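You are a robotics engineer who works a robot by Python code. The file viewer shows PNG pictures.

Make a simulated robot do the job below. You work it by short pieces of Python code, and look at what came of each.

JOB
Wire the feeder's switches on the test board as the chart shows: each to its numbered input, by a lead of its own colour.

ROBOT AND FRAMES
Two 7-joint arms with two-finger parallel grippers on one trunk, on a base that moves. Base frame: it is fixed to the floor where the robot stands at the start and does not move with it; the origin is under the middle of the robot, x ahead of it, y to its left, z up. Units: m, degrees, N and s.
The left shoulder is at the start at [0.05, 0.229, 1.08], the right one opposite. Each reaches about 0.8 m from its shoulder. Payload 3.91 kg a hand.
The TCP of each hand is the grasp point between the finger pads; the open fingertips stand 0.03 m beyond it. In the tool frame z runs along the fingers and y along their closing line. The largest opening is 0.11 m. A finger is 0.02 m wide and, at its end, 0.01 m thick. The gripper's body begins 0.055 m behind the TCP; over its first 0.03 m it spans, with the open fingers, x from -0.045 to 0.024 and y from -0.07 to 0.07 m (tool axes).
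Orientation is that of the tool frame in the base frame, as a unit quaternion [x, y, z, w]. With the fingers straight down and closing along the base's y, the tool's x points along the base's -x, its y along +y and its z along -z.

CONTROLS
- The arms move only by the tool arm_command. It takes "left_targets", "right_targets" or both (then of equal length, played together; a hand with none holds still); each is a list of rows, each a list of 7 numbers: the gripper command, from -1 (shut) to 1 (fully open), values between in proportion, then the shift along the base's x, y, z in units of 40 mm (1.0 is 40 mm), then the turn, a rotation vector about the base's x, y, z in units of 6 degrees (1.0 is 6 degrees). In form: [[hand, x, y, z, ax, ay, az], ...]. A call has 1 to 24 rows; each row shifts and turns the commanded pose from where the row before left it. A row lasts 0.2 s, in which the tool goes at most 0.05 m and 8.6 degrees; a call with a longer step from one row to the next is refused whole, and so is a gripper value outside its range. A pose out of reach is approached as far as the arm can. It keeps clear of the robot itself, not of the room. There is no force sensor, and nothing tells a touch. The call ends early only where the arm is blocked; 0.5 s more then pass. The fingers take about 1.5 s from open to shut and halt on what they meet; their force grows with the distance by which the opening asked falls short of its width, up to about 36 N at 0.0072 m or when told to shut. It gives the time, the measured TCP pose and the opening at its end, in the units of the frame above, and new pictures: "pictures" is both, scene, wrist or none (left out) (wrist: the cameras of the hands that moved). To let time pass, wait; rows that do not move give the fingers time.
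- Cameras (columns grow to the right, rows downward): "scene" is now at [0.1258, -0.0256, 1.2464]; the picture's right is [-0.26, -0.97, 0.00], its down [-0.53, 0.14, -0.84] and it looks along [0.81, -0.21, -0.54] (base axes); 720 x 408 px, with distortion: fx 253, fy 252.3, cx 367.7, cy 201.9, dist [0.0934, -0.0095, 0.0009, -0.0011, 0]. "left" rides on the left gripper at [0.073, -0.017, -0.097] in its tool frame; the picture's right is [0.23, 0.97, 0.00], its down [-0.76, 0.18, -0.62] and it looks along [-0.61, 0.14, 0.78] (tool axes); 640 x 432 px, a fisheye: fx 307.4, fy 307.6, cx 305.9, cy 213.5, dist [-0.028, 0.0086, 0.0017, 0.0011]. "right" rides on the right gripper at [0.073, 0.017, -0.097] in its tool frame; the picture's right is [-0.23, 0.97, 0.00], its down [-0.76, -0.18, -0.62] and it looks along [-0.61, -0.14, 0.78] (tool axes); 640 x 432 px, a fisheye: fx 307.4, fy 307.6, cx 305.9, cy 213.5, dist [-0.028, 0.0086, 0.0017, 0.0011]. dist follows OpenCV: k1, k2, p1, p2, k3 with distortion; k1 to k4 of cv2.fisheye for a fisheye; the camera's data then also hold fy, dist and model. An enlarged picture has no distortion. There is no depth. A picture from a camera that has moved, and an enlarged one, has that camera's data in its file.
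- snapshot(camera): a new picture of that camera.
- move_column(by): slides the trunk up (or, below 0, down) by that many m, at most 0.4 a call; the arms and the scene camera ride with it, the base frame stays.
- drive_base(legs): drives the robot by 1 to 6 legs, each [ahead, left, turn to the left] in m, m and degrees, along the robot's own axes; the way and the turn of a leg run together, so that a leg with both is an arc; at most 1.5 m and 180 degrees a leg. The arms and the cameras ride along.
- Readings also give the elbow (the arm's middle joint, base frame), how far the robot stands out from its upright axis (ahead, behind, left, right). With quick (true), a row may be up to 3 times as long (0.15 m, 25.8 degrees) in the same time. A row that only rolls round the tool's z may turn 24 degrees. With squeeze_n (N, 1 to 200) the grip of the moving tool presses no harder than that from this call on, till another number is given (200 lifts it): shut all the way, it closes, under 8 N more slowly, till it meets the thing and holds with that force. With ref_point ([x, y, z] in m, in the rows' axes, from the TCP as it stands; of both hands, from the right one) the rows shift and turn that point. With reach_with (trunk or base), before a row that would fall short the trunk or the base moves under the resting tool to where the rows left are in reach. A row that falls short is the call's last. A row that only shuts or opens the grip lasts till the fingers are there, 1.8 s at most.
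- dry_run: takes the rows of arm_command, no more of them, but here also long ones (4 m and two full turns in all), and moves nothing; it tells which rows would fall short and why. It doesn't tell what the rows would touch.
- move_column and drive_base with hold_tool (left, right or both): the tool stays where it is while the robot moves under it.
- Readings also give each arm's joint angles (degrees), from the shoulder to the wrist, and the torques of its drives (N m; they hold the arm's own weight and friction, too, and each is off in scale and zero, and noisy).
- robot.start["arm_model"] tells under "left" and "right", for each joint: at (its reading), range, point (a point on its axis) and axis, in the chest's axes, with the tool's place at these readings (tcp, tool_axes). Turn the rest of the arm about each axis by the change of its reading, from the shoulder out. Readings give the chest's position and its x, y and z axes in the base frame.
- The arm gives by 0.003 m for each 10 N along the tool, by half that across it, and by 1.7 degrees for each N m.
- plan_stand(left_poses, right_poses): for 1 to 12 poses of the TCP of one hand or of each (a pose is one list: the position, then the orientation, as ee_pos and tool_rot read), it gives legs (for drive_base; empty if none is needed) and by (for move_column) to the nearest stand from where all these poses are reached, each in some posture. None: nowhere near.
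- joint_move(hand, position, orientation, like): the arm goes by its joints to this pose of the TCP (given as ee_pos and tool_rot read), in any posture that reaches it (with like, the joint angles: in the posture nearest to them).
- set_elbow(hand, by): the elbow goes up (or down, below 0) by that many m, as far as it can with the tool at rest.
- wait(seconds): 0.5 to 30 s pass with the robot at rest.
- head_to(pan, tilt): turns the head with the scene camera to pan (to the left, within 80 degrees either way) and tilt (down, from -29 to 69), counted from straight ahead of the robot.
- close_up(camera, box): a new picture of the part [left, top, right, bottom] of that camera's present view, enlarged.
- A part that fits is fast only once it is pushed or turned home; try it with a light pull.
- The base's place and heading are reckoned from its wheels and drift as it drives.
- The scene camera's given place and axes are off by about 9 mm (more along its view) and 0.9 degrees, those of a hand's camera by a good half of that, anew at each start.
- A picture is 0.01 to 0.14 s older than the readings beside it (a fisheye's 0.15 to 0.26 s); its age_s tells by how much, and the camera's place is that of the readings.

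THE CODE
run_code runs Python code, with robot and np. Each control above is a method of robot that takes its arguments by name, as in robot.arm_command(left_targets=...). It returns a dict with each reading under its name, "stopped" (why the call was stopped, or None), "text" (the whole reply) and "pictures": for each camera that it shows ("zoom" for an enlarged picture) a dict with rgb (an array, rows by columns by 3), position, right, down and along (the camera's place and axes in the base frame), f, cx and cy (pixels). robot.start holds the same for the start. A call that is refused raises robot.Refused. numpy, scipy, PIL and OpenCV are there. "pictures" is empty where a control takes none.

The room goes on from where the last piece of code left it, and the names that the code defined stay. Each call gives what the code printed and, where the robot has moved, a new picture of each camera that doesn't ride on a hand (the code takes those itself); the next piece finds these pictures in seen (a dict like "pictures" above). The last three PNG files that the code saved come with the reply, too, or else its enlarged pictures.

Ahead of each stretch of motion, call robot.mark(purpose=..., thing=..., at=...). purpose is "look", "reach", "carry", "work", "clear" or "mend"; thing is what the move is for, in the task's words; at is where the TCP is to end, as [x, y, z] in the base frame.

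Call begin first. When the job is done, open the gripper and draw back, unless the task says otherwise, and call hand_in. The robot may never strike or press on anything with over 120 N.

Request:
begin()

```text
The code runs in /workdir/runs/start0.
clock: 0.0
left_ee_pos: [0.3991, 0.1209, 1.1942]
left_tool_rot: [-0.001, 1.0, 0.0, -0.001]
left_gripper_width: 0.1099
left_joint angles: [126.1, 28.4, -82.4, 85.2, -57.7, 115.2, -113.5]
left_joint torques: [10.83, -0.34, 4.72, -2.55, -0.02, 0.01, 0.04]
left_elbow: [0.2779, 0.3598, 1.2479]
right_ee_pos: [0.3674, -0.1968, 1.1644]
right_tool_rot: [0.0, 1.0, 0.001, 0.0]
right_gripper_width: 0.1101
right_joint angles: [124.9, 44.7, -82.1, 100.7, -56.9, 115.2, -114.6]
right_joint torques: [10.79, -1.76, 4.62, -2.11, -0.05, 0.04, 0.01]
right_elbow: [0.2437, -0.4334, 1.2137]
trunk travel left (down, up): [-0.3, 0.203]
robot x, y, heading: [0.0012, 0.0001, 0.0]
stands out: [0.444, 0.295, 0.424, 0.498]
chest position: [0.0016, -0.0001, 1.0802]
chest axes: [[1.0, 0.0, 0.0], [0.0, 1.0, 0.0], [0.0, 0.0, 1.0]]
head pan, tilt: [-14.8, 33.0]
at 0 s; pictures: scene
```

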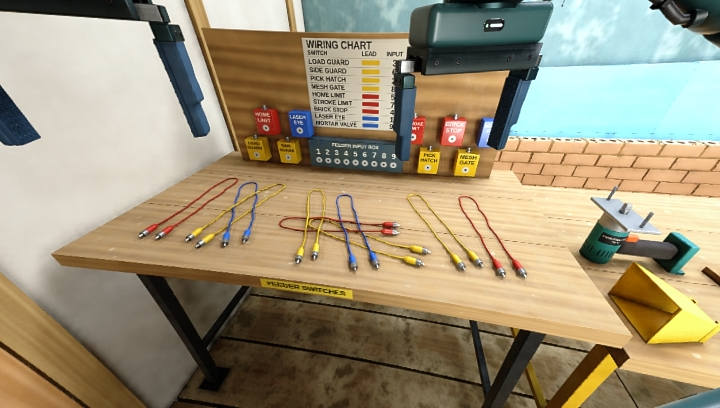

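```python
print(robot.start.keys())
for k,v in robot.start.items():
    if k not in('pictures','text'): print(k,v)
from PIL import Image
def save(p,name):
    Image.fromarray(p['rgb']).save(name)
r=robot.close_up(camera='scene',box=[290,30,430,135]); p=r['pictures']['zoom']; print({k:(v if k!='rgb' else v.shape) for k,v in p.items()}); save(p,'a.png')
r=robot.close_up(camera='scene',box=[230,90,510,190]); save(r['pictures']['zoom'],'b.png')
r=robot.close_up(camera='scene',box=[120,150,550,300]); save(r['pictures']['zoom'],'c.png')
```

```text
dict_keys(['stopped', 'text', 'clock', 'left_ee_pos', 'left_tool_rot', 'left_gripper_width', 'left_joint angles', 'left_joint torques', 'left_elbow', 'right_ee_pos', 'right_tool_rot', 'right_gripper_width', 'right_joint angles', 'right_joint torques', 'right_elbow', 'trunk travel left (down, up)', 'robot x, y, heading', 'stands out', 'chest position', 'chest axes', 'head pan, tilt', 'pictures', 'arm_model'])
stopped None
clock 0.0
left_ee_pos [0.3991, 0.1209, 1.1942]
left_tool_rot [-0.001, 1.0, 0.0, -0.001]
left_gripper_width 0.1099
left_joint angles [126.1, 28.4, -82.4, 85.2, -57.7, 115.2, -113.5]
left_joint torques [10.83, -0.34, 4.72, -2.55, -0.02, 0.01, 0.04]
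left_elbow [0.2779, 0.3598, 1.2479]
right_ee_pos [0.3674, -0.1968, 1.1644]
right_tool_rot [0.0, 1.0, 0.001, 0.0]
right_gripper_width 0.1101
right_joint angles [124.9, 44.7, -82.1, 100.7, -56.9, 115.2, -114.6]
right_joint torques [10.79, -1.76, 4.62, -2.11, -0.05, 0.04, 0.01]
right_elbow [0.2437, -0.4334, 1.2137]
trunk travel left (down, up) [-0.3, 0.203]
robot x, y, heading [0.0012, 0.0001, 0.0]
stands out [0.444, 0.295, 0.424, 0.498]
chest position [0.0016, -0.0001, 1.0802]
chest axes [[1.0, 0.0, 0.0], [0.0, 1.0, 0.0], [0.0, 0.0, 1.0]]
head pan, tilt [-14.8, 33.0]
arm_model {'left': {'at': [126.07, 28.38, -82.43, 85.21, -57.65, 115.16, -113.5], 'range': [[-66.0, 170.0], [-23.0, 147.0], [-147.0, 147.0], [2.0, 144.0], [-164.0, 164.0], [-115.0, 115.0], [-172.0, 172.0]], 'point': [[0.05, 0.1646, 0.0], [0.05, 0.229, 0.0], [0.1161, 0.2732, 0.0482], [0.2765, 0.3589, 0.1683], [0.3249, 0.2902, 0.2188], [0.3987, 0.121, 0.3057], [0.3987, 0.1209, 0.2507]], 'axis': [[0.0, -1.0, 0.0], [-0.5888, 0.0, 0.8083], [-0.7111, -0.4753, -0.5181], [0.6343, -0.1158, -0.7644], [-0.3616, 0.8295, -0.4257], [0.9167, 0.3996, 0.0001], [-0.0003, 0.0005, 1.0]], 'slides': [False, False, False, False, False, False, False], 'tcp': [0.3987, 0.1209, 0.1157], 'tool_axes': [[-1.0, -0.001, -0.0003], [-0.001, 1.0, -0.0005], [0.0003, -0.0005, -1.0]]}, 'right': {'at': [124.85, 44.66, -82.14, 100.71, -56.9, 115.16, -114.57], 'range': [[-66.0, 170.0], [-23.0, 147.0], [-147.0, 147.0], [2.0, 144.0], [-164.0, 164.0], [-115.0, 115.0], [-172.0, 172.0]], 'point': [[0.05, -0.1646, 0.0], [0.05, -0.229, 0.0], [0.1043, -0.2944, 0.0378], [0.2408, -0.4328, 0.1362], [0.2902, -0.365, 0.187], [0.367, -0.1971, 0.2738], [0.367, -0.1971, 0.2188]], 'axis': [[0.0, -1.0, 0.0], [0.5715, 0.0, -0.8206], [0.5837, -0.703, 0.4065], [-0.645, -0.0973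, 0.758], [0.3762, 0.8229, 0.4258], [-0.9094, 0.4158, -0.0001], [0.0003, 0.0005, -1.0]], 'slides': [False, False, False, False, False, False, False], 'tcp': [0.367, -0.197, 0.0838], 'tool_axes': [[-1.0, 0.0001, -0.0003], [0.0001, 1.0, 0.0005], [0.0003, 0.0005, -1.0]]}}
{'position': array([ 0.1258, -0.0256,  1.2464]), 'right': array([-0.2561, -0.9666,  0.    ]), 'down': array([-0.5259,  0.1394, -0.8391]), 'along': array([ 0.8111, -0.2149, -0.5441]), 'f': 1040.0, 'cx': 390.4, 'cy': 683.2, 'age_s': 0.037, 'rgb': (411, 720, 3)}
at 0 s; pictures: a.png, b.png, c.png
```

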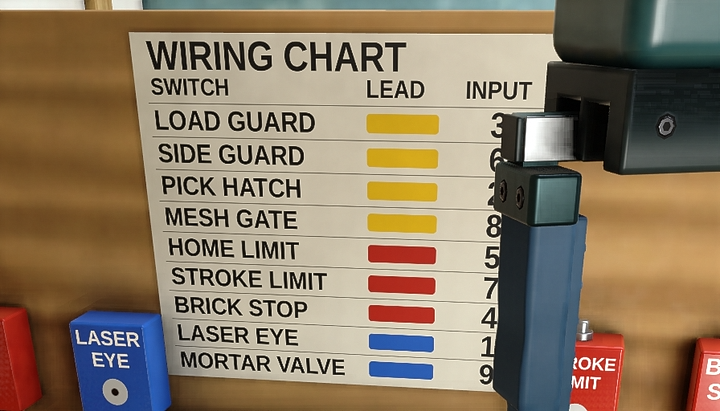

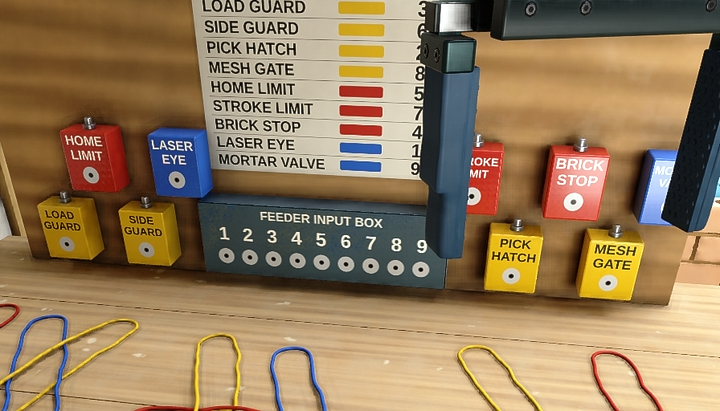

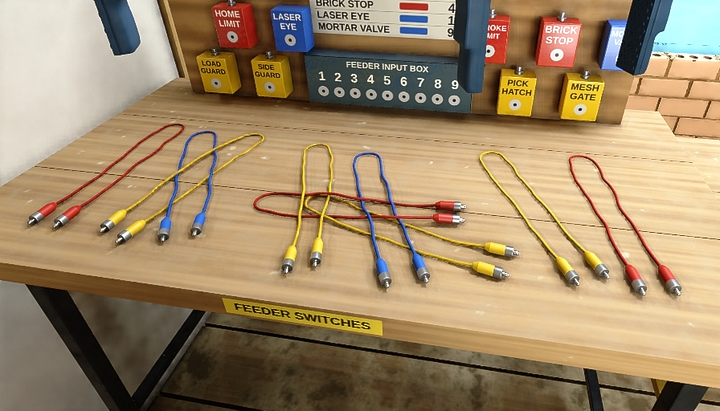

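```python
import pickle
L0=robot.snapshot(camera='left'); R0=robot.snapshot(camera='right')
print(L0['text']); 
for r,c in((L0,'left'),(R0,'right')):
    p=r['pictures'][c]; print({k:(v if k!='rgb' else v.shape) for k,v in p.items()}); save(p,c+'.png')
S0=robot.snapshot(camera='scene')['pictures']['scene']; print({k:(v if k!='rgb' else v.shape) for k,v in S0.items()})
r=robot.close_up(camera='scene',box=[270,190,440,285]); save(r['pictures']['zoom'],'c.png')
```

```text
taken
{'position': array([0.3276, 0.1038, 1.2926]), 'right': array([-0.2286,  0.9735, -0.0017]), 'down': array([0.7607, 0.1797, 0.6237]), 'along': array([ 0.6075,  0.1412, -0.7817]), 'f': 307.4, 'cx': 305.9, 'cy': 213.5, 'fy': 307.6, 'dist': array([-0.028 ,  0.0086,  0.0017,  0.0011]), 'model': 'fisheye', 'age_s': 0.224, 'rgb': (432, 640, 3)}
{'position': array([ 0.2942, -0.1807,  1.2606]), 'right': array([ 2.259e-01,  9.741e-01, -5.000e-04]), 'down': array([ 0.7613, -0.1762,  0.624 ]), 'along': array([ 0.6078, -0.1413, -0.7814]), 'f': 307.4, 'cx': 305.9, 'cy': 213.5, 'fy': 307.6, 'dist': array([-0.028 ,  0.0086,  0.0017,  0.0011]), 'model': 'fisheye', 'age_s': 0.257, 'rgb': (432, 640, 3)}
{'position': array([ 0.1258, -0.0256,  1.2464]), 'right': array([-0.2561, -0.9666,  0.    ]), 'down': array([-0.5259,  0.1394, -0.8391]), 'along': array([ 0.8111, -0.2149, -0.5441]), 'f': 253.0, 'cx': 367.7, 'cy': 201.9, 'fy': 252.3, 'dist': array([ 0.0934, -0.0095,  0.0009, -0.0011,  0.    ]), 'model': 'radial', 'age_s': 0.037, 'rgb': (408, 720, 3)}
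at 0 s; pictures: left.png, right.png, c.png
```

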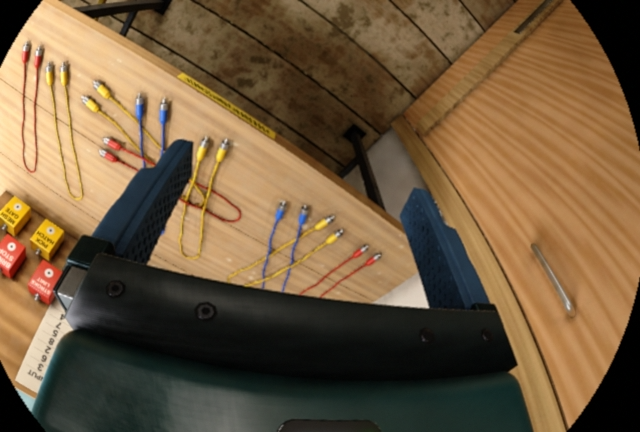

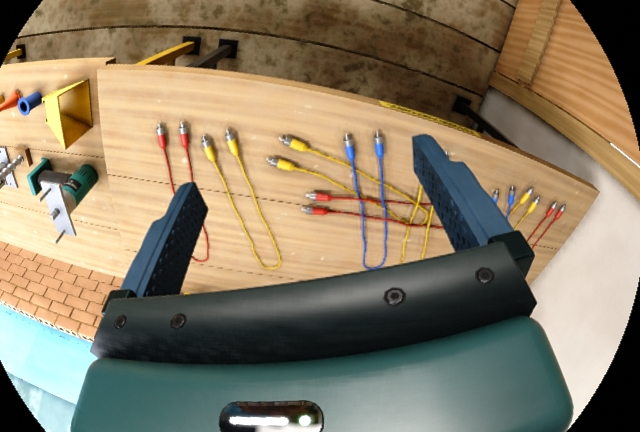

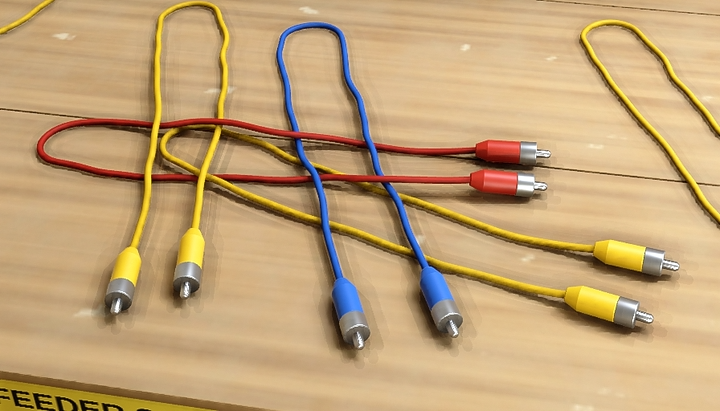

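```python
import cv2
from scipy.spatial.transform import Rotation as Rot
from scipy.optimize import least_squares
np.set_printoptions(precision=4,suppress=True,linewidth=160)
def camR(p): return np.array([p['right'],p['down'],p['along']],float)
def ray(p,uv):
    uv=np.array(uv,float).reshape(-1,1,2)
    K=np.array([[p['f'],0,p['cx']],[0,p.get('fy',p['f']),p['cy']],[0,0,1.]])
    m=p.get('model')
    if m=='fisheye': n=cv2.fisheye.undistortPoints(uv,K,np.array(p['dist'],float))
    elif m=='radial': n=cv2.undistortPointsIter(uv,K,np.array(p['dist'],float),None,None,(3,100,1e-9))
    else: n=(uv-[p['cx'],p['cy']])/p['f']
    n=n.reshape(-1,2); d=np.c_[n,np.ones(len(n))]@camR(p); d/=np.linalg.norm(d,axis=1)[:,None]
    return d if len(d)>1 else d[0]
def proj(p,X):
    X=np.array(X,float).reshape(-1,3); c=(X-p['position'])@camR(p).T
    K=np.array([[p['f'],0,p['cx']],[0,p.get('fy',p['f']),p['cy']],[0,0,1.]])
    m=p.get('model')
    if m=='fisheye': u=cv2.fisheye.projectPoints(c.reshape(-1,1,3),np.zeros(3),np.zeros(3),K,np.array(p['dist'],float))[0]
    elif m=='radial': u=cv2.projectPoints(c,np.zeros(3),np.zeros(3),K,np.array(p['dist'],float))[0]
    else: u=c[:,:2]/c[:,2:]*p['f']+[p['cx'],p['cy']]
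    u=u.reshape(-1,2); return u if len(u)>1 else u[0]
def tri(obs):
    A=np.zeros((3,3));b=np.zeros(3);rs=[]
    for p,uv in obs:
        d=ray(p,uv);M=np.eye(3)-np.outer(d,d);A+=M;b+=M@p['position'];rs.append((M,p['position']))
    X=np.linalg.solve(A,b); return X,[round(float(np.linalg.norm(M@(X-o))),4) for M,o in rs]
def onz(p,uv,z):
    d=ray(p,uv); return p['position']+d*(z-p['position'][2])/d[2]
def onplane(p,uv,P0,n):
    d=ray(p,uv); return p['position']+d*((np.array(P0)-p['position'])@n)/(d@n)
def zoom(cam,box,name=None):
    p=robot.close_up(camera=cam,box=[int(round(b)) for b in box])['pictures']['zoom']
    if name: save(p,name)
    return p
Z={}
Z['R1']=zoom('right',[140,100,400,240],'a.png')
Z['L1']=zoom('left',[0,20,250,190],'b.png')
Z['L2']=zoom('left',[230,170,410,300],'c.png')
for k,p in Z.items(): print({k:(v if k!='rgb' else v.shape) for k,v in p.items()})
```

```text
{'position': array([ 0.2942, -0.1807,  1.2606]), 'right': array([ 0.2259,  0.9741, -0.0005]), 'down': array([ 0.7613, -0.1762,  0.624 ]), 'along': array([ 0.6078, -0.1413, -0.7814]), 'f': 655.9, 'cx': 420.6, 'cy': 431.9, 'age_s': 0.257, 'rgb': (640, 640, 3)}
{'position': array([0.3276, 0.1038, 1.2926]), 'right': array([-0.2286,  0.9735, -0.0017]), 'down': array([0.7607, 0.1797, 0.6237]), 'along': array([ 0.6075,  0.1412, -0.7817]), 'f': 309.6, 'cx': 663.8, 'cy': 663.8, 'age_s': 0.224, 'rgb': (640, 640, 3)}
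{'position': array([0.3276, 0.1038, 1.2926]), 'right': array([-0.2286,  0.9735, -0.0017]), 'down': array([0.7607, 0.1797, 0.6237]), 'along': array([ 0.6075,  0.1412, -0.7817]), 'f': 1024.7, 'cx': 266.3, 'cy': 241.1, 'age_s': 0.224, 'rgb': (640, 640, 3)}
at 0 s; pictures: a.png, b.png, c.png
```

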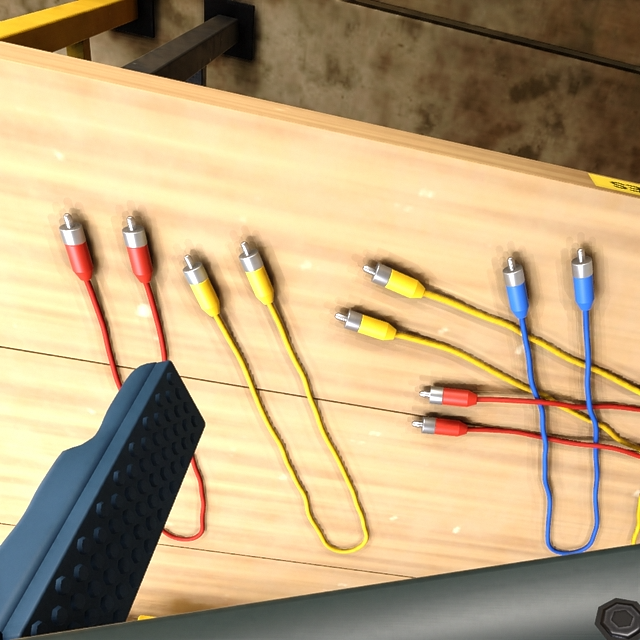

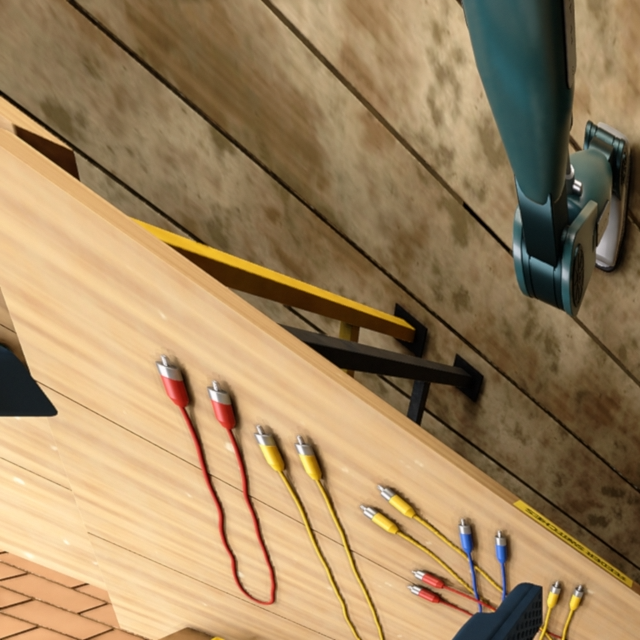

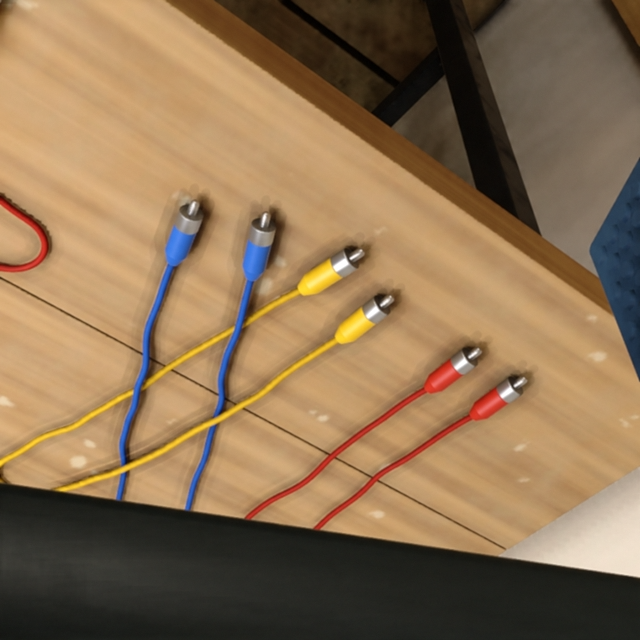

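```python
Z['S1']=zoom('scene',[120,165,300,265],'a.png')
Z['S2']=zoom('scene',[270,180,440,280],'b.png')
Z['S3']=zoom('scene',[380,185,550,290],'c.png')
for k in('S1','S2','S3'): p=Z[k]; print({k:(v if k!='rgb' else v.shape) for k,v in p.items()})
```

```text
{'position': array([ 0.1258, -0.0256,  1.2464]), 'right': array([-0.2561, -0.9666,  0.    ]), 'down': array([-0.5259,  0.1394, -0.8391]), 'along': array([ 0.8111, -0.2149, -0.5441]), 'f': 1049.7, 'cx': 976.9, 'cy': 152.3, 'age_s': 0.037, 'rgb': (411, 720, 3)}
{'position': array([ 0.1258, -0.0256,  1.2464]), 'right': array([-0.2561, -0.9666,  0.    ]), 'down': array([-0.5259,  0.1394, -0.8391]), 'along': array([ 0.8111, -0.2149, -0.5441]), 'f': 1045.6, 'cx': 410.4, 'cy': 90.7, 'age_s': 0.037, 'rgb': (411, 720, 3)}
{'position': array([ 0.1258, -0.0256,  1.2464]), 'right': array([-0.2561, -0.9666,  0.    ]), 'down': array([-0.5259,  0.1394, -0.8391]), 'along': array([ 0.8111, -0.2149, -0.5441]), 'f': 998.3, 'cx': -9.9, 'cy': 66.8, 'age_s': 0.037, 'rgb': (411, 720, 3)}
at 0 s; pictures: a.png, b.png, c.png
```

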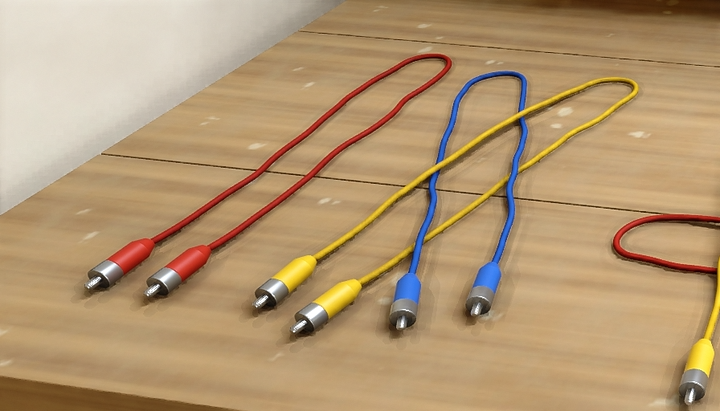

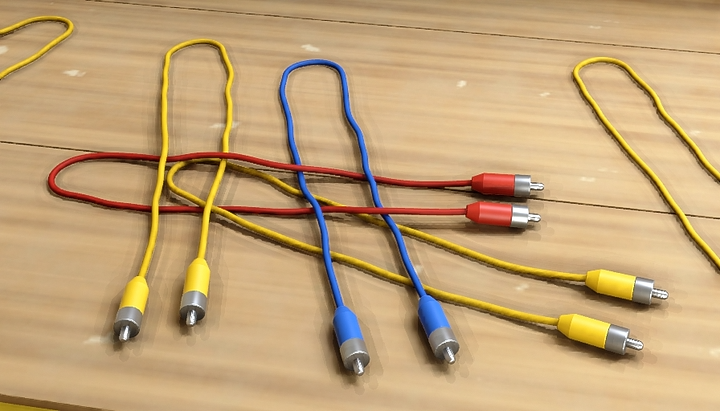

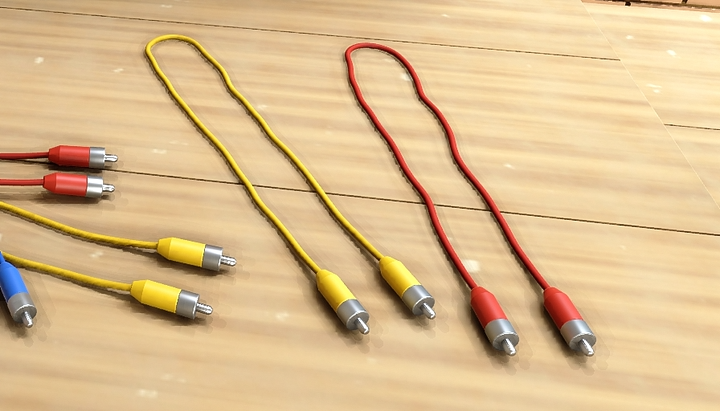

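```python
M={'rA':[('S1',(88,286),(153,241)),('L2',(526,380),(471,418))],
'rB':[('S1',(148,293),(210,248)),('L2',(481,350),(425,390))],
'yA':[('S1',(256,306),(315,258)),('L2',(394,298),(337,340))],
'yB':[('S1',(294,331),(360,283)),('L2',(363,251),(299,291))],
'bA':[('S1',(399,327),(412,273)),('L2',(267,215),(251,280))],
'bB':[('S1',(474,315),(495,263)),('L2',(196,203),(172,264))],
'bC':[('S2',(360,373),(341,307)),('R1',(581,248),(586,310))],
'bD':[('S2',(452,361),(425,296)),('R1',(509,257),(521,317))],
'rC':[('S2',(543,187),(472,183)),('R1',(412,424),(467,429))],
'rD':[('S2',(540,218),(467,211)),('R1',(419,393),(476,399))],
'yE':[('S2',(668,295),(586,279)),('R1',(335,316),(396,334))],
'yF':[('S2',(643,346),(558,322)),('R1',(363,268),(425,293))],
'yG':[('S3',(366,332),(321,272)),('R1',(243,242),(269,303))],
'yH':[('S3',(434,317),(383,258)),('R1',(187,256),(215,315))],
'rE':[('S3',(513,353),(475,289)),('R1',(129,216),(145,281))],
'rF':[('S3',(591,353),(549,289)),('R1',(66,214),(86,279))]}
for k,o in M.items():
    t,e1=tri([(Z[a],b) for a,b,c in o]); l,e2=tri([(Z[a],c) for a,b,c in o])
    d=t-l
    print(k,t,l,e1,e2,'len',round(np.linalg.norm(d),4),'yaw',round(np.degrees(np.arctan2(d[1],d[0])),1))
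Z['B1']=zoom('scene',[235,100,335,175],'a.png')
Z['B2']=zoom('scene',[305,130,405,180],'b.png')
Z['B3']=zoom('scene',[400,105,505,185],'c.png')
```

```text
rA [0.786  0.3973 0.8005] [0.8315 0.3749 0.7998] [0.0033, 0.0033] [0.0041, 0.0041] len 0.0507 yaw 153.8
rB [0.7637 0.3549 0.8034] [0.8094 0.3326 0.8019] [0.0027, 0.0027] [0.0039, 0.0039] len 0.0509 yaw 153.9
yA [0.7331 0.2846 0.8027] [0.7746 0.259  0.8049] [0.0027, 0.0027] [0.0035, 0.0035] len 0.0488 yaw 148.4
yB [0.6988 0.2537 0.8048] [0.7385 0.224  0.8052] [0.0028, 0.0028] [0.0036, 0.0036] len 0.0495 yaw 143.2
bA [0.6818 0.1898 0.8089] [0.7319 0.1908 0.8111] [0.0035, 0.0035] [0.0028, 0.0028] len 0.0502 yaw -178.9
bB [0.6835 0.1474 0.8077] [0.7324 0.141  0.8088] [0.0036, 0.0036] [0.0027, 0.0027] len 0.0494 yaw 172.5
bC [ 0.5154 -0.1054  0.7996] [ 0.5681 -0.1055  0.7991] [0.0061, 0.0061] [0.0061, 0.0061] len 0.0527 yaw 179.9
bD [ 0.5108 -0.1577  0.7994] [ 0.5615 -0.1558  0.8018] [0.0066, 0.0066] [0.0065, 0.0065] len 0.0508 yaw -178.0
rC [ 0.6525 -0.2663  0.793 ] [ 0.6691 -0.2192  0.7932] [0.0064, 0.0064] [0.006, 0.006] len 0.0499 yaw -109.5
rD [ 0.6193 -0.2517  0.795 ] [ 0.6337 -0.2047  0.7993] [0.0068, 0.0068] [0.0064, 0.0064] len 0.0494 yaw -107.0
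yE [ 0.5277 -0.2984  0.8003] [ 0.5555 -0.2566  0.7978] [0.0064, 0.0064] [0.0059, 0.0059] len 0.0503 yaw -123.7
yF [ 0.4936 -0.2657  0.8007] [ 0.5245 -0.2257  0.7995] [0.0063, 0.0063] [0.0057, 0.0057] len 0.0505 yaw -127.6
yG [ 0.4529 -0.3431  0.8048] [ 0.5034 -0.3434  0.8039] [0.0068, 0.0068] [0.0064, 0.0064] len 0.0505 yaw 179.7
yH [ 0.4528 -0.3871  0.8057] [ 0.5028 -0.3867  0.806 ] [0.0061, 0.0061] [0.0069, 0.0069] len 0.05 yaw -179.5
rE [ 0.4153 -0.4107  0.81  ] [ 0.4632 -0.4235  0.8089] [0.0067, 0.0067] [0.0074, 0.0074] len 0.0497 yaw 165.1
rF [ 0.4035 -0.4515  0.8117] [ 0.4505 -0.4638  0.8116] [0.0065, 0.0065] [0.0069, 0.0069] len 0.0487 yaw 165.3
at 0 s; pictures: a.png, b.png, c.png
```

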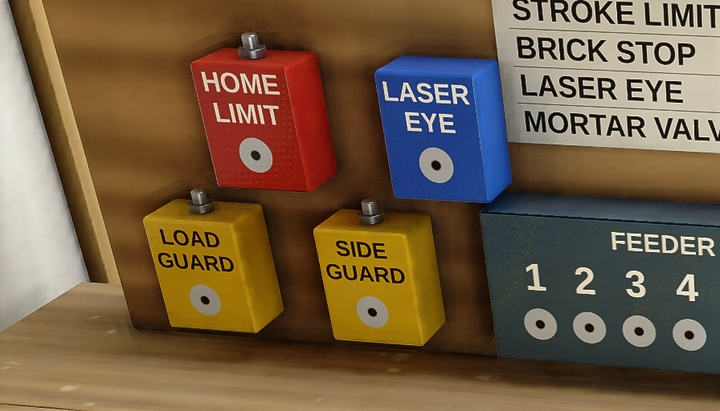

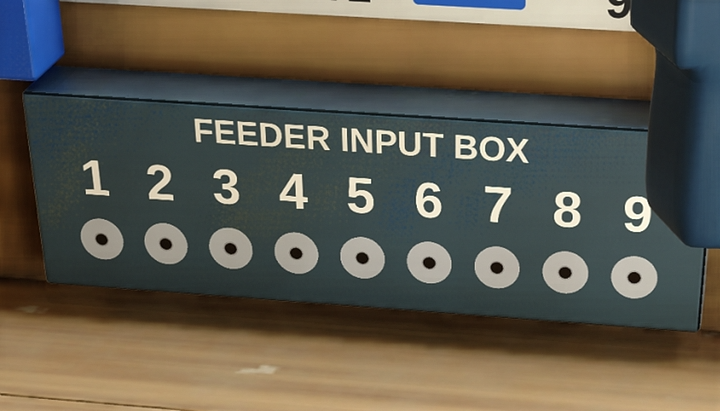

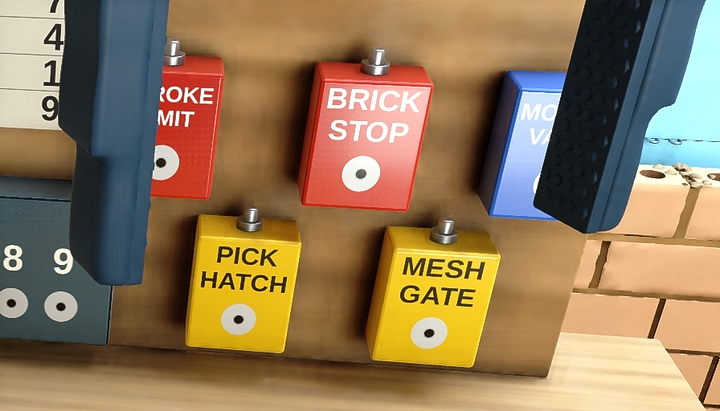

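```python
zt=0.795
for nm,p,uv in [('board L foot',Z['B1'],(135,329)),('board foot',Z['B1'],(495,357)),('board R foot',Z['B3'],(549,377)),('foot',Z['B3'],(108,346)),
  ('tab FL',S0,(52,254)),('tab FR',S0,(632,336)),('tab BL',Z['B1'],(84,282)),('tab BR',Z['B3'],(657,339))]:
    print(nm,onz(p,uv,zt))
Z['L3']=zoom('left',[0,190,80,310],'a.png')
print({k:(v if k!='rgb' else v.shape) for k,v in Z['L3'].items()})
Z['P1']=zoom('scene',[400,238,440,272],'b.png')
Z['P2']=zoom('right',[260,125,320,175],'c.png')
```

```text
board L foot [1.2558 0.2248 0.795 ]
board foot [ 1.1299 -0.0464  0.795 ]
board R foot [ 0.8396 -0.6869  0.795 ]
foot [ 0.9706 -0.3918  0.795 ]
tab FL [0.7721 0.5539 0.795 ]
tab FR [ 0.2734 -0.5342  0.795 ]
tab BL [1.3717 0.2797 0.795 ]
tab BR [ 0.8728 -0.8083  0.795 ]
{'position': array([0.3276, 0.1038, 1.2926]), 'right': array([-0.2286,  0.9735, -0.0017]), 'down': array([0.7607, 0.1797, 0.6237]), 'along': array([ 0.6075,  0.1412, -0.7817]), 'f': 818.6, 'cx': 1395.4, 'cy': 150.3, 'age_s': 0.224, 'rgb': (640, 640, 3)}
at 0 s; pictures: a.png, b.png, c.png
```

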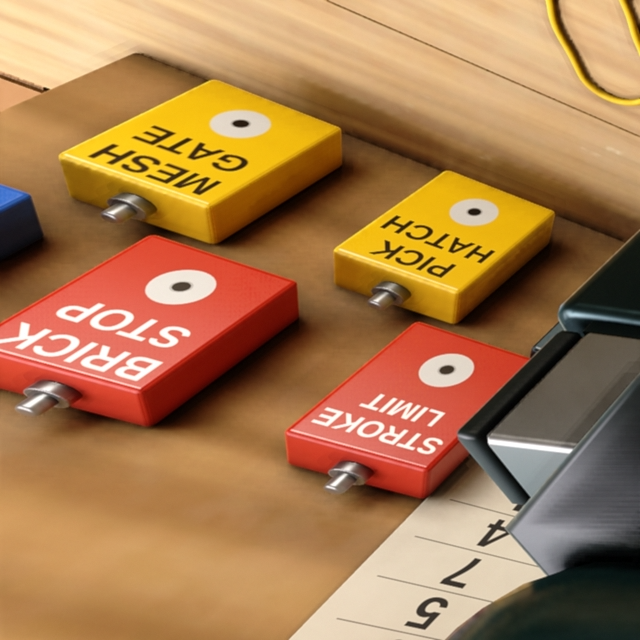

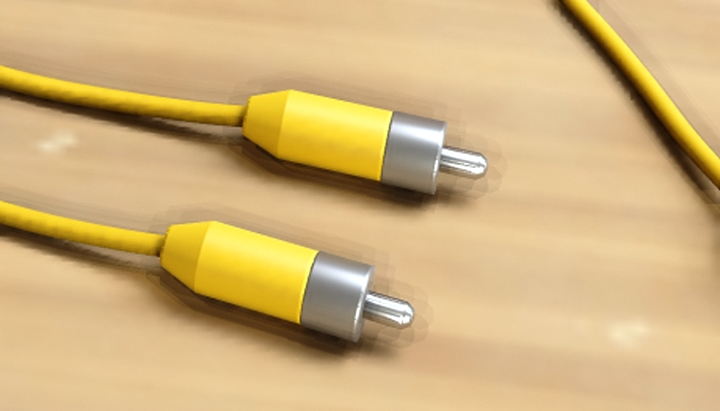

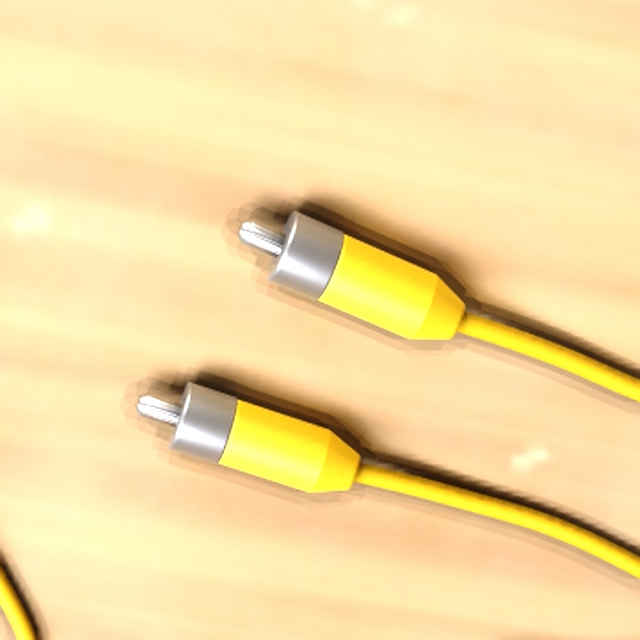

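```python
for nm,a,b in [('mesh',(240,124),(429,333)),('pick',(474,212),(238,319)),('brick',(181,286),(361,173)),('stroke',(446,370),(160,162))]:
    print(nm,tri([(Z['L3'],a),(Z['B3'],b)]))
th=np.arctan2(0.7721-0.2734,0.5539+0.5342); print(np.degrees(th))
U=np.array([np.cos(th),-np.sin(th),0]); V=np.array([np.sin(th),np.cos(th),0])
O=np.array([(0.7721+0.2734)/2,(0.5539-0.5342)/2,0])
def T(X): return np.array([(X-O)@U,(X-O)@V,X[2]])
print(T(np.array([1.2558,0.2248,0])),T(np.array([0.8396,-0.6869,0])),T(np.zeros(3)))
for nm,a,b in [('mesh',(240,124),(429,333)),('pick',(474,212),(238,319)),('brick',(181,286),(361,173)),('stroke',(446,370),(160,162))]:
    print(nm,T(tri([(Z['L3'],a),(Z['B3'],b)])[0]))
P0=O+U*0.537
for nm,p,uv in [('home','B1',(255,155)),('laser','B1',(436,165)),('load','B1',(205,300)),('side','B1',(372,312)),('1','B2',(102,239)),('2','B2',(166,243)),('5','B2',(362,258)),('9','B2',(634,277)),('mesh','B3',(429,333)),('pick','B3',(238,319)),('brick','B3',(361,173)),('stroke','B3',(160,162))]:
    print(nm,T(onplane(Z[p],uv,P0,U)))
for k,o in M.items():
    t=onz(Z[o[0][0]],o[0][1],0.803); l=onz(Z[o[0][0]],o[0][2],0.803); d=T(t)-T(l)
    print(k,T(t),T(l),round(np.degrees(np.arctan2(d[1],d[0])),1))
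```

```text
mesh (array([ 0.8081, -0.5524,  0.8653]), [0.0032, 0.0032])
pick (array([ 0.8613, -0.4397,  0.8651]), [0.0035, 0.0035])
brick (array([ 0.8327, -0.4948,  0.9715]), [0.003, 0.003])
stroke (array([ 0.8858, -0.382 ,  0.9717]), [0.0037, 0.0037])
24.623020840611122
[0.5768 0.5008 0.    ] [ 0.5783 -0.5014  0.    ] [-0.4711 -0.2268  0.    ]
mesh [ 0.4937 -0.3922  0.8653]
pick [ 0.4951 -0.2676  0.8651]
brick [ 0.4921 -0.3296  0.9715]
stroke [ 0.4933 -0.205   0.9717]
home [0.537  0.341  0.9534]
laser [0.537  0.2093 0.9535]
load [0.537  0.4063 0.8424]
side [0.537  0.2752 0.8424]
1 [0.537  0.1477 0.8423]
2 [0.537  0.1114 0.8426]
5 [0.537  0.0027 0.8421]
9 [ 0.537  -0.1427  0.8424]
mesh [ 0.537  -0.4013  0.8422]
pick [ 0.537  -0.2698  0.8424]
brick [ 0.537  -0.3357  0.9536]
stroke [ 0.537  -0.204   0.9535]
rA [0.0726 0.4599 0.803 ] [0.1213 0.4572 0.803 ] 176.8
rB [0.0732 0.4158 0.803 ] [0.1211 0.4126 0.803 ] 176.2
yA [0.0739 0.3381 0.803 ] [0.1235 0.3347 0.803 ] 176.1
yB [0.0574 0.2981 0.803 ] [0.1053 0.2879 0.803 ] 168.0
bA [0.0716 0.2367 0.803 ] [0.1203 0.2608 0.803 ] -153.7
bB [0.0896 0.1972 0.803 ] [0.1392 0.2126 0.803 ] -162.8
bC [ 0.0417 -0.1026  0.803 ] [ 0.0893 -0.0809  0.803 ] -155.5
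bD [ 0.0589 -0.1513  0.803 ] [ 0.1068 -0.1284  0.803 ] -154.4
rC [ 0.2241 -0.1911  0.803 ] [ 0.2203 -0.1428  0.803 ] -85.4
rD [ 0.1909 -0.1913  0.803 ] [ 0.1899 -0.1432  0.803 ] -88.8
yE [ 0.1323 -0.2717  0.803 ] [ 0.1379 -0.2228  0.803 ] -96.5
yF [ 0.0883 -0.2563  0.803 ] [ 0.0989 -0.2079  0.803 ] -102.3
yG [ 0.0866 -0.3439  0.803 ] [ 0.1322 -0.3232  0.803 ] -155.7
yH [ 0.1053 -0.385   0.803 ] [ 0.1516 -0.363   0.803 ] -154.6
rE [ 0.0846 -0.4237  0.803 ] [ 0.1332 -0.414   0.803 ] -168.7
rF [ 0.0921 -0.4672  0.803 ] [ 0.1409 -0.4583  0.803 ] -169.7
at 0 s; pictures: none, as the robot has not moved
```

```python
Z['X1']=zoom('scene',[210,175,290,232],'a.png')
Z['X2']=zoom('scene',[275,205,375,250],'b.png')
Z['F1']=zoom('right',[110,170,230,300],'c.png')
```

```text
at 0 s; pictures: a.png, b.png, c.png
```

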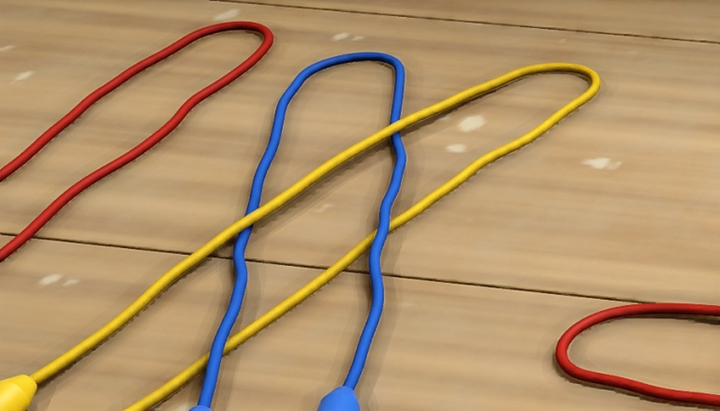

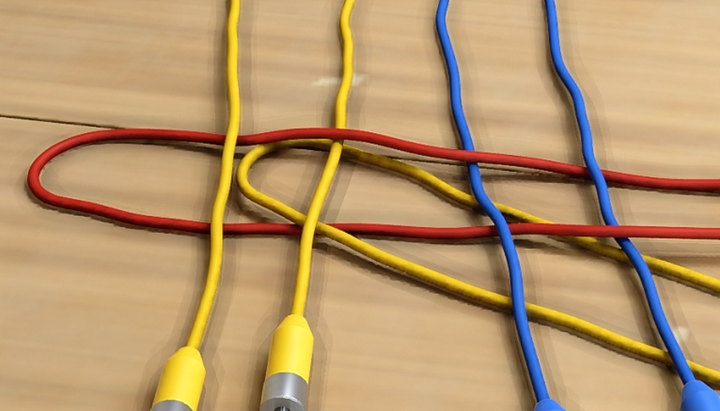

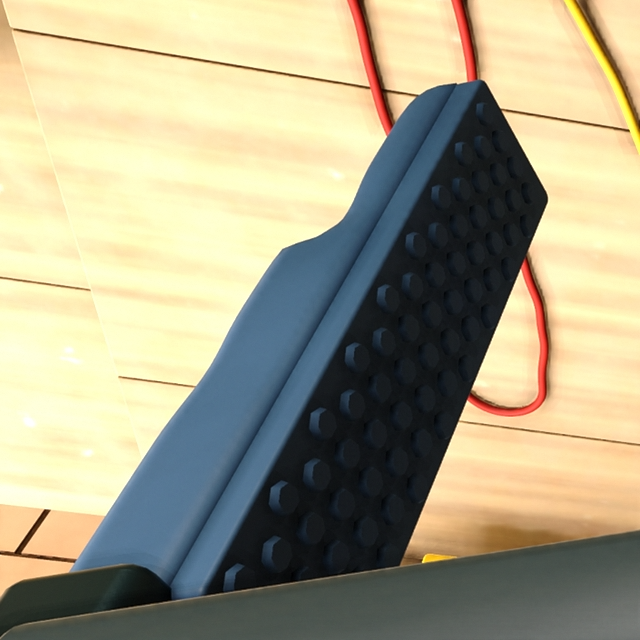

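```python
Z['T1']=zoom('left',[120,0,520,60],'a.png')
Z['T2']=zoom('right',[120,0,520,60],'b.png')
Z['T3']=zoom('scene',[100,240,660,408],'c.png')
for k in('T1','T2','T3'): p=Z[k]; print({k:(v if k!='rgb' else v.shape) for k,v in p.items()})
```

```text
{'position': array([0.3276, 0.1038, 1.2926]), 'right': array([-0.2286,  0.9735, -0.0017]), 'down': array([0.7607, 0.1797, 0.6237]), 'along': array([ 0.6075,  0.1412, -0.7817]), 'f': 321.0, 'cx': 285.9, 'cy': 584.4, 'age_s': 0.224, 'rgb': (640, 640, 3)}
{'position': array([ 0.2942, -0.1807,  1.2606]), 'right': array([ 0.2259,  0.9741, -0.0005]), 'down': array([ 0.7613, -0.1762,  0.624 ]), 'along': array([ 0.6078, -0.1413, -0.7814]), 'f': 321.0, 'cx': 285.9, 'cy': 584.4, 'age_s': 0.257, 'rgb': (640, 640, 3)}
{'position': array([ 0.1258, -0.0256,  1.2464]), 'right': array([-0.2561, -0.9666,  0.    ]), 'down': array([-0.5259,  0.1394, -0.8391]), 'along': array([ 0.8111, -0.2149, -0.5441]), 'f': 354.0, 'cx': 345.0, 'cy': 134.3, 'age_s': 0.037, 'rgb': (411, 720, 3)}
at 0 s; pictures: a.png, b.png, c.png
```

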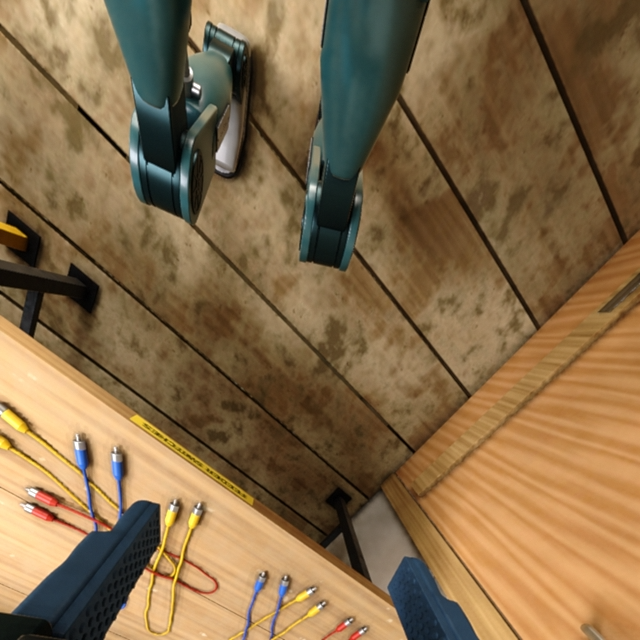

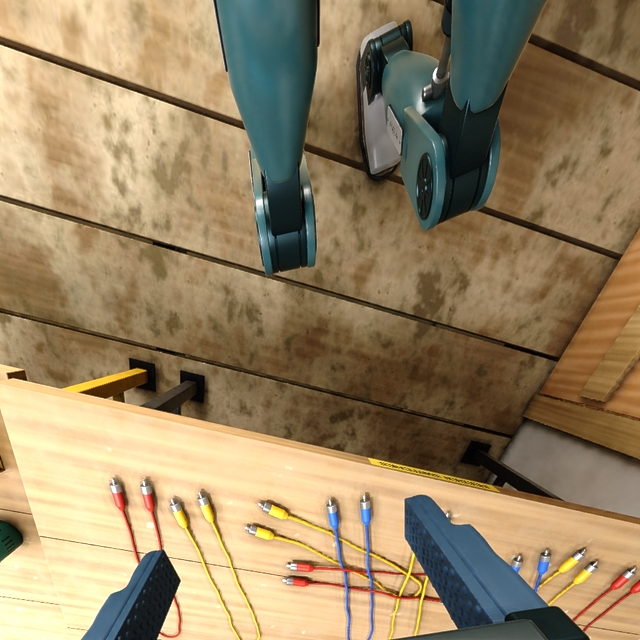

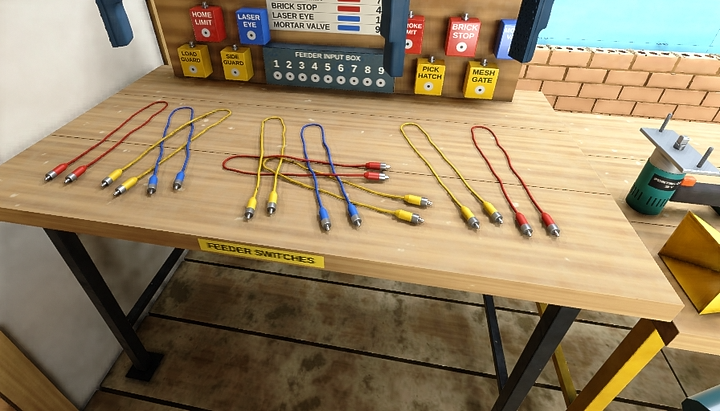

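```python
for nm,p,uv in [('door1',Z['T1'],(412,453)),('door2',Z['T1'],(538,328)),('door3',Z['T1'],(625,240)),('wall',Z['T1'],(382,487)),('wall2',Z['T1'],(350,520)),('legL',Z['T1'],(340,497)),('legR',Z['T1'],(82,288)),('legY',Z['T1'],(22,237)),('wallS',Z['T3'],(100,395)),('wallS2',Z['T3'],(190,250))]:
    print(nm,T(onz(p,uv,0)))
print('kneeL',tri([(Z['T1'],(324,266)),(Z['T2'],(452,215))]),'kneeR',tri([(Z['T1'],(166,207)),(Z['T2'],(291,271))]))
print('handle',T(onplane(L0['pictures']['left'],(565,310),O+V*0.68,V)))
# finger geometry in tool frame (inner pad plane y=-0.055)
st=robot.start
def pose(r,h): return np.array(r[h+'_ee_pos'],float),Rot.from_quat(r[h+'_tool_rot']).as_matrix()
pR,RR=pose(R0 if 'right_ee_pos' in R0 else st,'right')
for uv in[(483,82),(548,203),(205,595),(402,565)]:
    X=onplane(Z['F1'],uv,pR-RR[:,1]*0.055,RR[:,1]); print(RR.T@(X-pR))
for uv in[(457,84),(420,96),(345,218),(284,248),(205,378),(75,570)]:
    X=onplane(Z['F1'],uv,pR+RR[:,0]*0.01,RR[:,0]); print('side',RR.T@(X-pR))
print(R0.keys())
```

```text
door1 [-0.2165  0.6208  0.    ]
door2 [-0.7017  0.6276  0.    ]
door3 [-0.9428  0.6273  0.    ]
wall [-0.0533  0.6324  0.    ]
wall2 [ 0.1357  0.6351 -0.    ]
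legL [0.0851 0.5253 0.    ]
legR [ 0.0823 -0.533   0.    ]
legY [ 0.0769 -0.6954  0.    ]
wallS [-0.0088  0.6138  0.    ]
wallS2 [0.5331 0.6307 0.    ]
kneeL (array([0.2081, 0.1561, 0.3662]), [0.0042, 0.0042]) kneeR (array([ 0.2108, -0.1519,  0.4004]), [0.0019, 0.0019])
handle [-0.2049  0.68    1.075 ]
[ 0.01   -0.055   0.0257]
[-0.0083 -0.055   0.0253]
[ 0.0094 -0.055  -0.0436]
[-0.009  -0.055  -0.0283]
side [ 0.01   -0.0586  0.0264]
side [ 0.01   -0.063   0.0254]
side [ 0.01   -0.0629  0.0023]
side [ 0.01   -0.0684 -0.0011]
side [ 0.01   -0.0676 -0.0195]
side [ 0.01   -0.068  -0.0398]
dict_keys(['stopped', 'text', 'taken', 'pictures'])
at 0 s; pictures: none, as the robot has not moved
```

```python
AM=robot.start['arm_model']
def rod(a,t):
    K=np.array([[0,-a[2],a[1]],[a[2],0,-a[0]],[-a[1],a[0],0]]); return np.eye(3)+np.sin(t)*K+(1-np.cos(t))*K@K
MD={}
for h in('left','right'):
    m=AM[h]; ax=np.array(m['axis']); ax/=np.linalg.norm(ax,axis=1)[:,None]
    MD[h]=dict(at=np.array(m['at']),rng=np.array(m['range']),pt=np.array(m['point']),ax=ax,tcp=np.array(m['tcp']),R=Rot.from_matrix(np.array(m['tool_axes']).T).as_matrix())
def fk(h,q,full=False):
    m=MD[h]; R=np.eye(3); t=np.zeros(3); P=[];A=[]
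    for i in range(7):
        P.append(R@m['pt'][i]+t); A.append(R@m['ax'][i])
        Ri=rod(m['ax'][i],np.radians(q[i]-m['at'][i])); t=t+R@(m['pt'][i]-Ri@m['pt'][i]); R=R@Ri
    p=R@m['tcp']+t
    return (p,R@m['R'],np.array(P),np.array(A)) if full else (p,R@m['R'])
def ik(h,p,R,q0,it=80,mg=3,center=0.0):
    m=MD[h]; q=np.array(q0,float); lo=m['rng'][:,0]+mg; hi=m['rng'][:,1]-mg; q=np.clip(q,lo,hi)
    for k in range(it):
        pp,RR_,P,A=fk(h,q,True)
        e=np.r_[p-pp,0.2*Rot.from_matrix(R@RR_.T).as_rotvec()]
        if np.linalg.norm(e)<2e-5 and (center==0 or k>25): break
        J=np.r_[np.cross(A,pp-P).T,0.2*A.T]
        free=np.ones(7,bool)
        for _ in range(3):
            Jf=J*free; Ji=Jf.T@np.linalg.inv(Jf@Jf.T+1e-4*np.eye(6)); dq=np.degrees(Ji@e)
            if center and k<20:
                s=(q-(lo+hi)/2)/((hi-lo)/2); dq+=(np.eye(7)-Ji@Jf)@(-center*s**5*free)
            b=((q<=lo+1e-9)&(dq<0))|((q>=hi-1e-9)&(dq>0))
            if not (b&free).any(): break
            free&=~b
        n=np.abs(dq).max()
        if n>20: dq*=20/n
        q=np.clip(q+dq,lo,hi)
    pp,RR_=fk(h,q); return q,np.linalg.norm(np.r_[p-pp,0.2*Rot.from_matrix(R@RR_.T).as_rotvec()])
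def Rz(a): return rod(np.array([0,0,1.]),np.radians(a))
def Rtool(yaw,beta,cfg):
    b=np.radians(beta); z=np.array([np.sin(b),0,-np.cos(b)]); x=np.array([np.cos(b),0,np.sin(b)])*(1 if cfg==2 else -1)
    return Rz(yaw)@np.c_[x,np.cross(z,x),z]
for h in('left','right'):
    p,R,P,A=fk(h,MD[h]['at'],True); print(np.linalg.norm(P[3]-P[1]),np.linalg.norm(P[5]-P[3]),np.linalg.norm(p-P[5]))
rng=np.random.default_rng(0)
def sols(h,p,R,n=25):
    out=[]
    for i in range(n):
        q0=rng.uniform(MD[h]['rng'][:,0],MD[h]['rng'][:,1]); q,e=ik(h,p,R,q0,center=10)
        if e<1e-3 and all(np.abs(q-o).max()>25 for o in out): out.append(q)
    return out
ch=np.array([-0.24,0,1.13])
for cfg,beta in((1,30),(2,40)):
    for nm,p,yaw in(('grasp',[0.12,-0.3,0.826],190),('insert',[0.48,-0.3,0.88],0)):
        print(cfg,beta,nm)
        for q in sols('right',np.array(p)-ch,Rtool(yaw,beta,cfg)): print('  ',q.round(0),(fk('right',q,True)[2][3]+ch).round(2))
```

```text
0.31064634232515925 0.3006792477042604 0.19000002631578766
0.31062762272534616 0.3006903556817212 0.19000002631578766
1 30 grasp
   [  92.   52. -119.   98.  -75.   88.   32.] [ 0.02 -0.46  1.13]
   [  64.   55.  -81.   98.   90. -105. -146.] [-0.01 -0.47  1.05]
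   [ 64.  55. -81.  98. -90. 105.  34.] [-0.01 -0.47  1.05]
1 30 insert
   [ 80.  27. -84.  41.  75. -55.  17.] [ 0.09 -0.35  1.08]
   [ 95.  -8. 132.  41.  71.  42. 146.] [ 0.12 -0.2   1.14]
   [ 75. -12.  70.  41. 127.  63. 150.] [ 0.11 -0.18  1.06]
   [  88.   26. -108.   41.  -86.   47. -162.] [ 0.1  -0.35  1.11]
2 40 grasp
   [  82.   49. -108.   90.  -75.  101. -150.] [ 0.03 -0.45  1.09]
   [  76.   50.  -99.   90.  101. -105.   31.] [ 0.02 -0.45  1.07]
2 40 insert
   [  79.   34.  -90.   54. -113.   43.   30.] [ 0.07 -0.38  1.08]
   [  87.   33. -108.   54.   78.  -37. -147.] [ 0.08 -0.38  1.11]
   [  68.   32.  -65.   54. -127.   52.   23.] [ 0.07 -0.38  1.04]
   [ 61. -12.  47.  54. -27. -63. 150.] [ 0.09 -0.18  1.  ]
   [ 65. -15.  57.  54. 146.  60. -35.] [ 0.09 -0.16  1.01]
   [  59.   25.  -39.   54. -143.   59.   14.] [ 0.06 -0.35  0.99]
   [  64.   29.  -54.   54.   46.  -55. -160.] [ 0.06 -0.37  1.02]
   [ 94. -14. 126.  54. -80. -36. 124.] [ 0.11 -0.17  1.14]
   [  75.   33.  -80.   54.   62.  -47. -152.] [ 0.07 -0.38  1.06]
at 0 s; pictures: none, as the robot has not moved
```

```python
Z['F2']=zoom('right',[400,120,540,260],'a.png')
Z['F3']=zoom('left',[80,130,220,270],'b.png')
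Z['F4']=zoom('left',[380,175,520,315],'c.png')
```

```text
at 0 s; pictures: a.png, b.png, c.png
```

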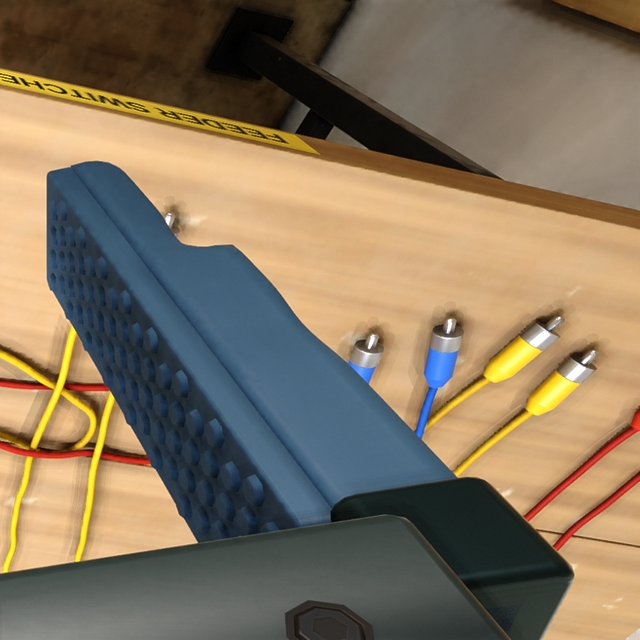

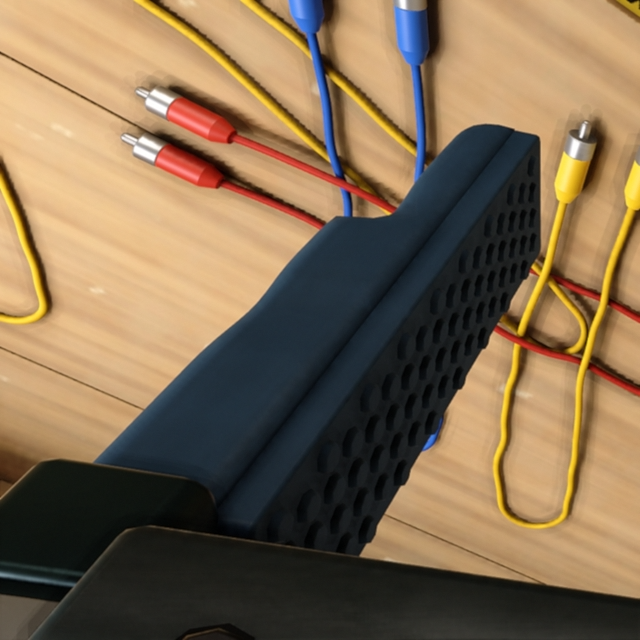

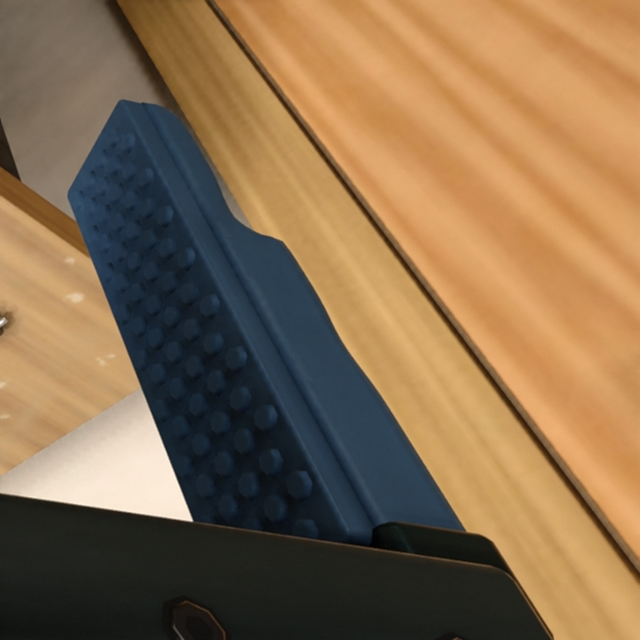

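```python
Z['H1']=zoom('scene',[330,0,680,30],'a.png')
Z['H2']=zoom('scene',[0,0,350,30],'b.png')
Z['H3']=zoom('left',[0,100,12,432],'c.png')
for k in('H1','H2','H3'): p=Z[k]; print({k:(v if k!='rgb' else v.shape) for k,v in p.items()})
```

```text
{'position': array([ 0.1258, -0.0256,  1.2464]), 'right': array([-0.2561, -0.9666,  0.    ]), 'down': array([-0.5259,  0.1394, -0.8391]), 'along': array([ 0.8111, -0.2149, -0.5441]), 'f': 577.9, 'cx': 82.4, 'cy': 452.2, 'age_s': 0.037, 'rgb': (411, 720, 3)}
{'position': array([ 0.1258, -0.0256,  1.2464]), 'right': array([-0.2561, -0.9666,  0.    ]), 'down': array([-0.5259,  0.1394, -0.8391]), 'along': array([ 0.8111, -0.2149, -0.5441]), 'f': 600.9, 'cx': 759.6, 'cy': 470.2, 'age_s': 0.037, 'rgb': (411, 720, 3)}
{'position': array([0.3276, 0.1038, 1.2926]), 'right': array([-0.2286,  0.9735, -0.0017]), 'down': array([0.7607, 0.1797, 0.6237]), 'along': array([ 0.6075,  0.1412, -0.7817]), 'f': 229.1, 'cx': 491.2, 'cy': 148.5, 'age_s': 0.224, 'rgb': (640, 640, 3)}
at 0 s; pictures: a.png, b.png, c.png
```

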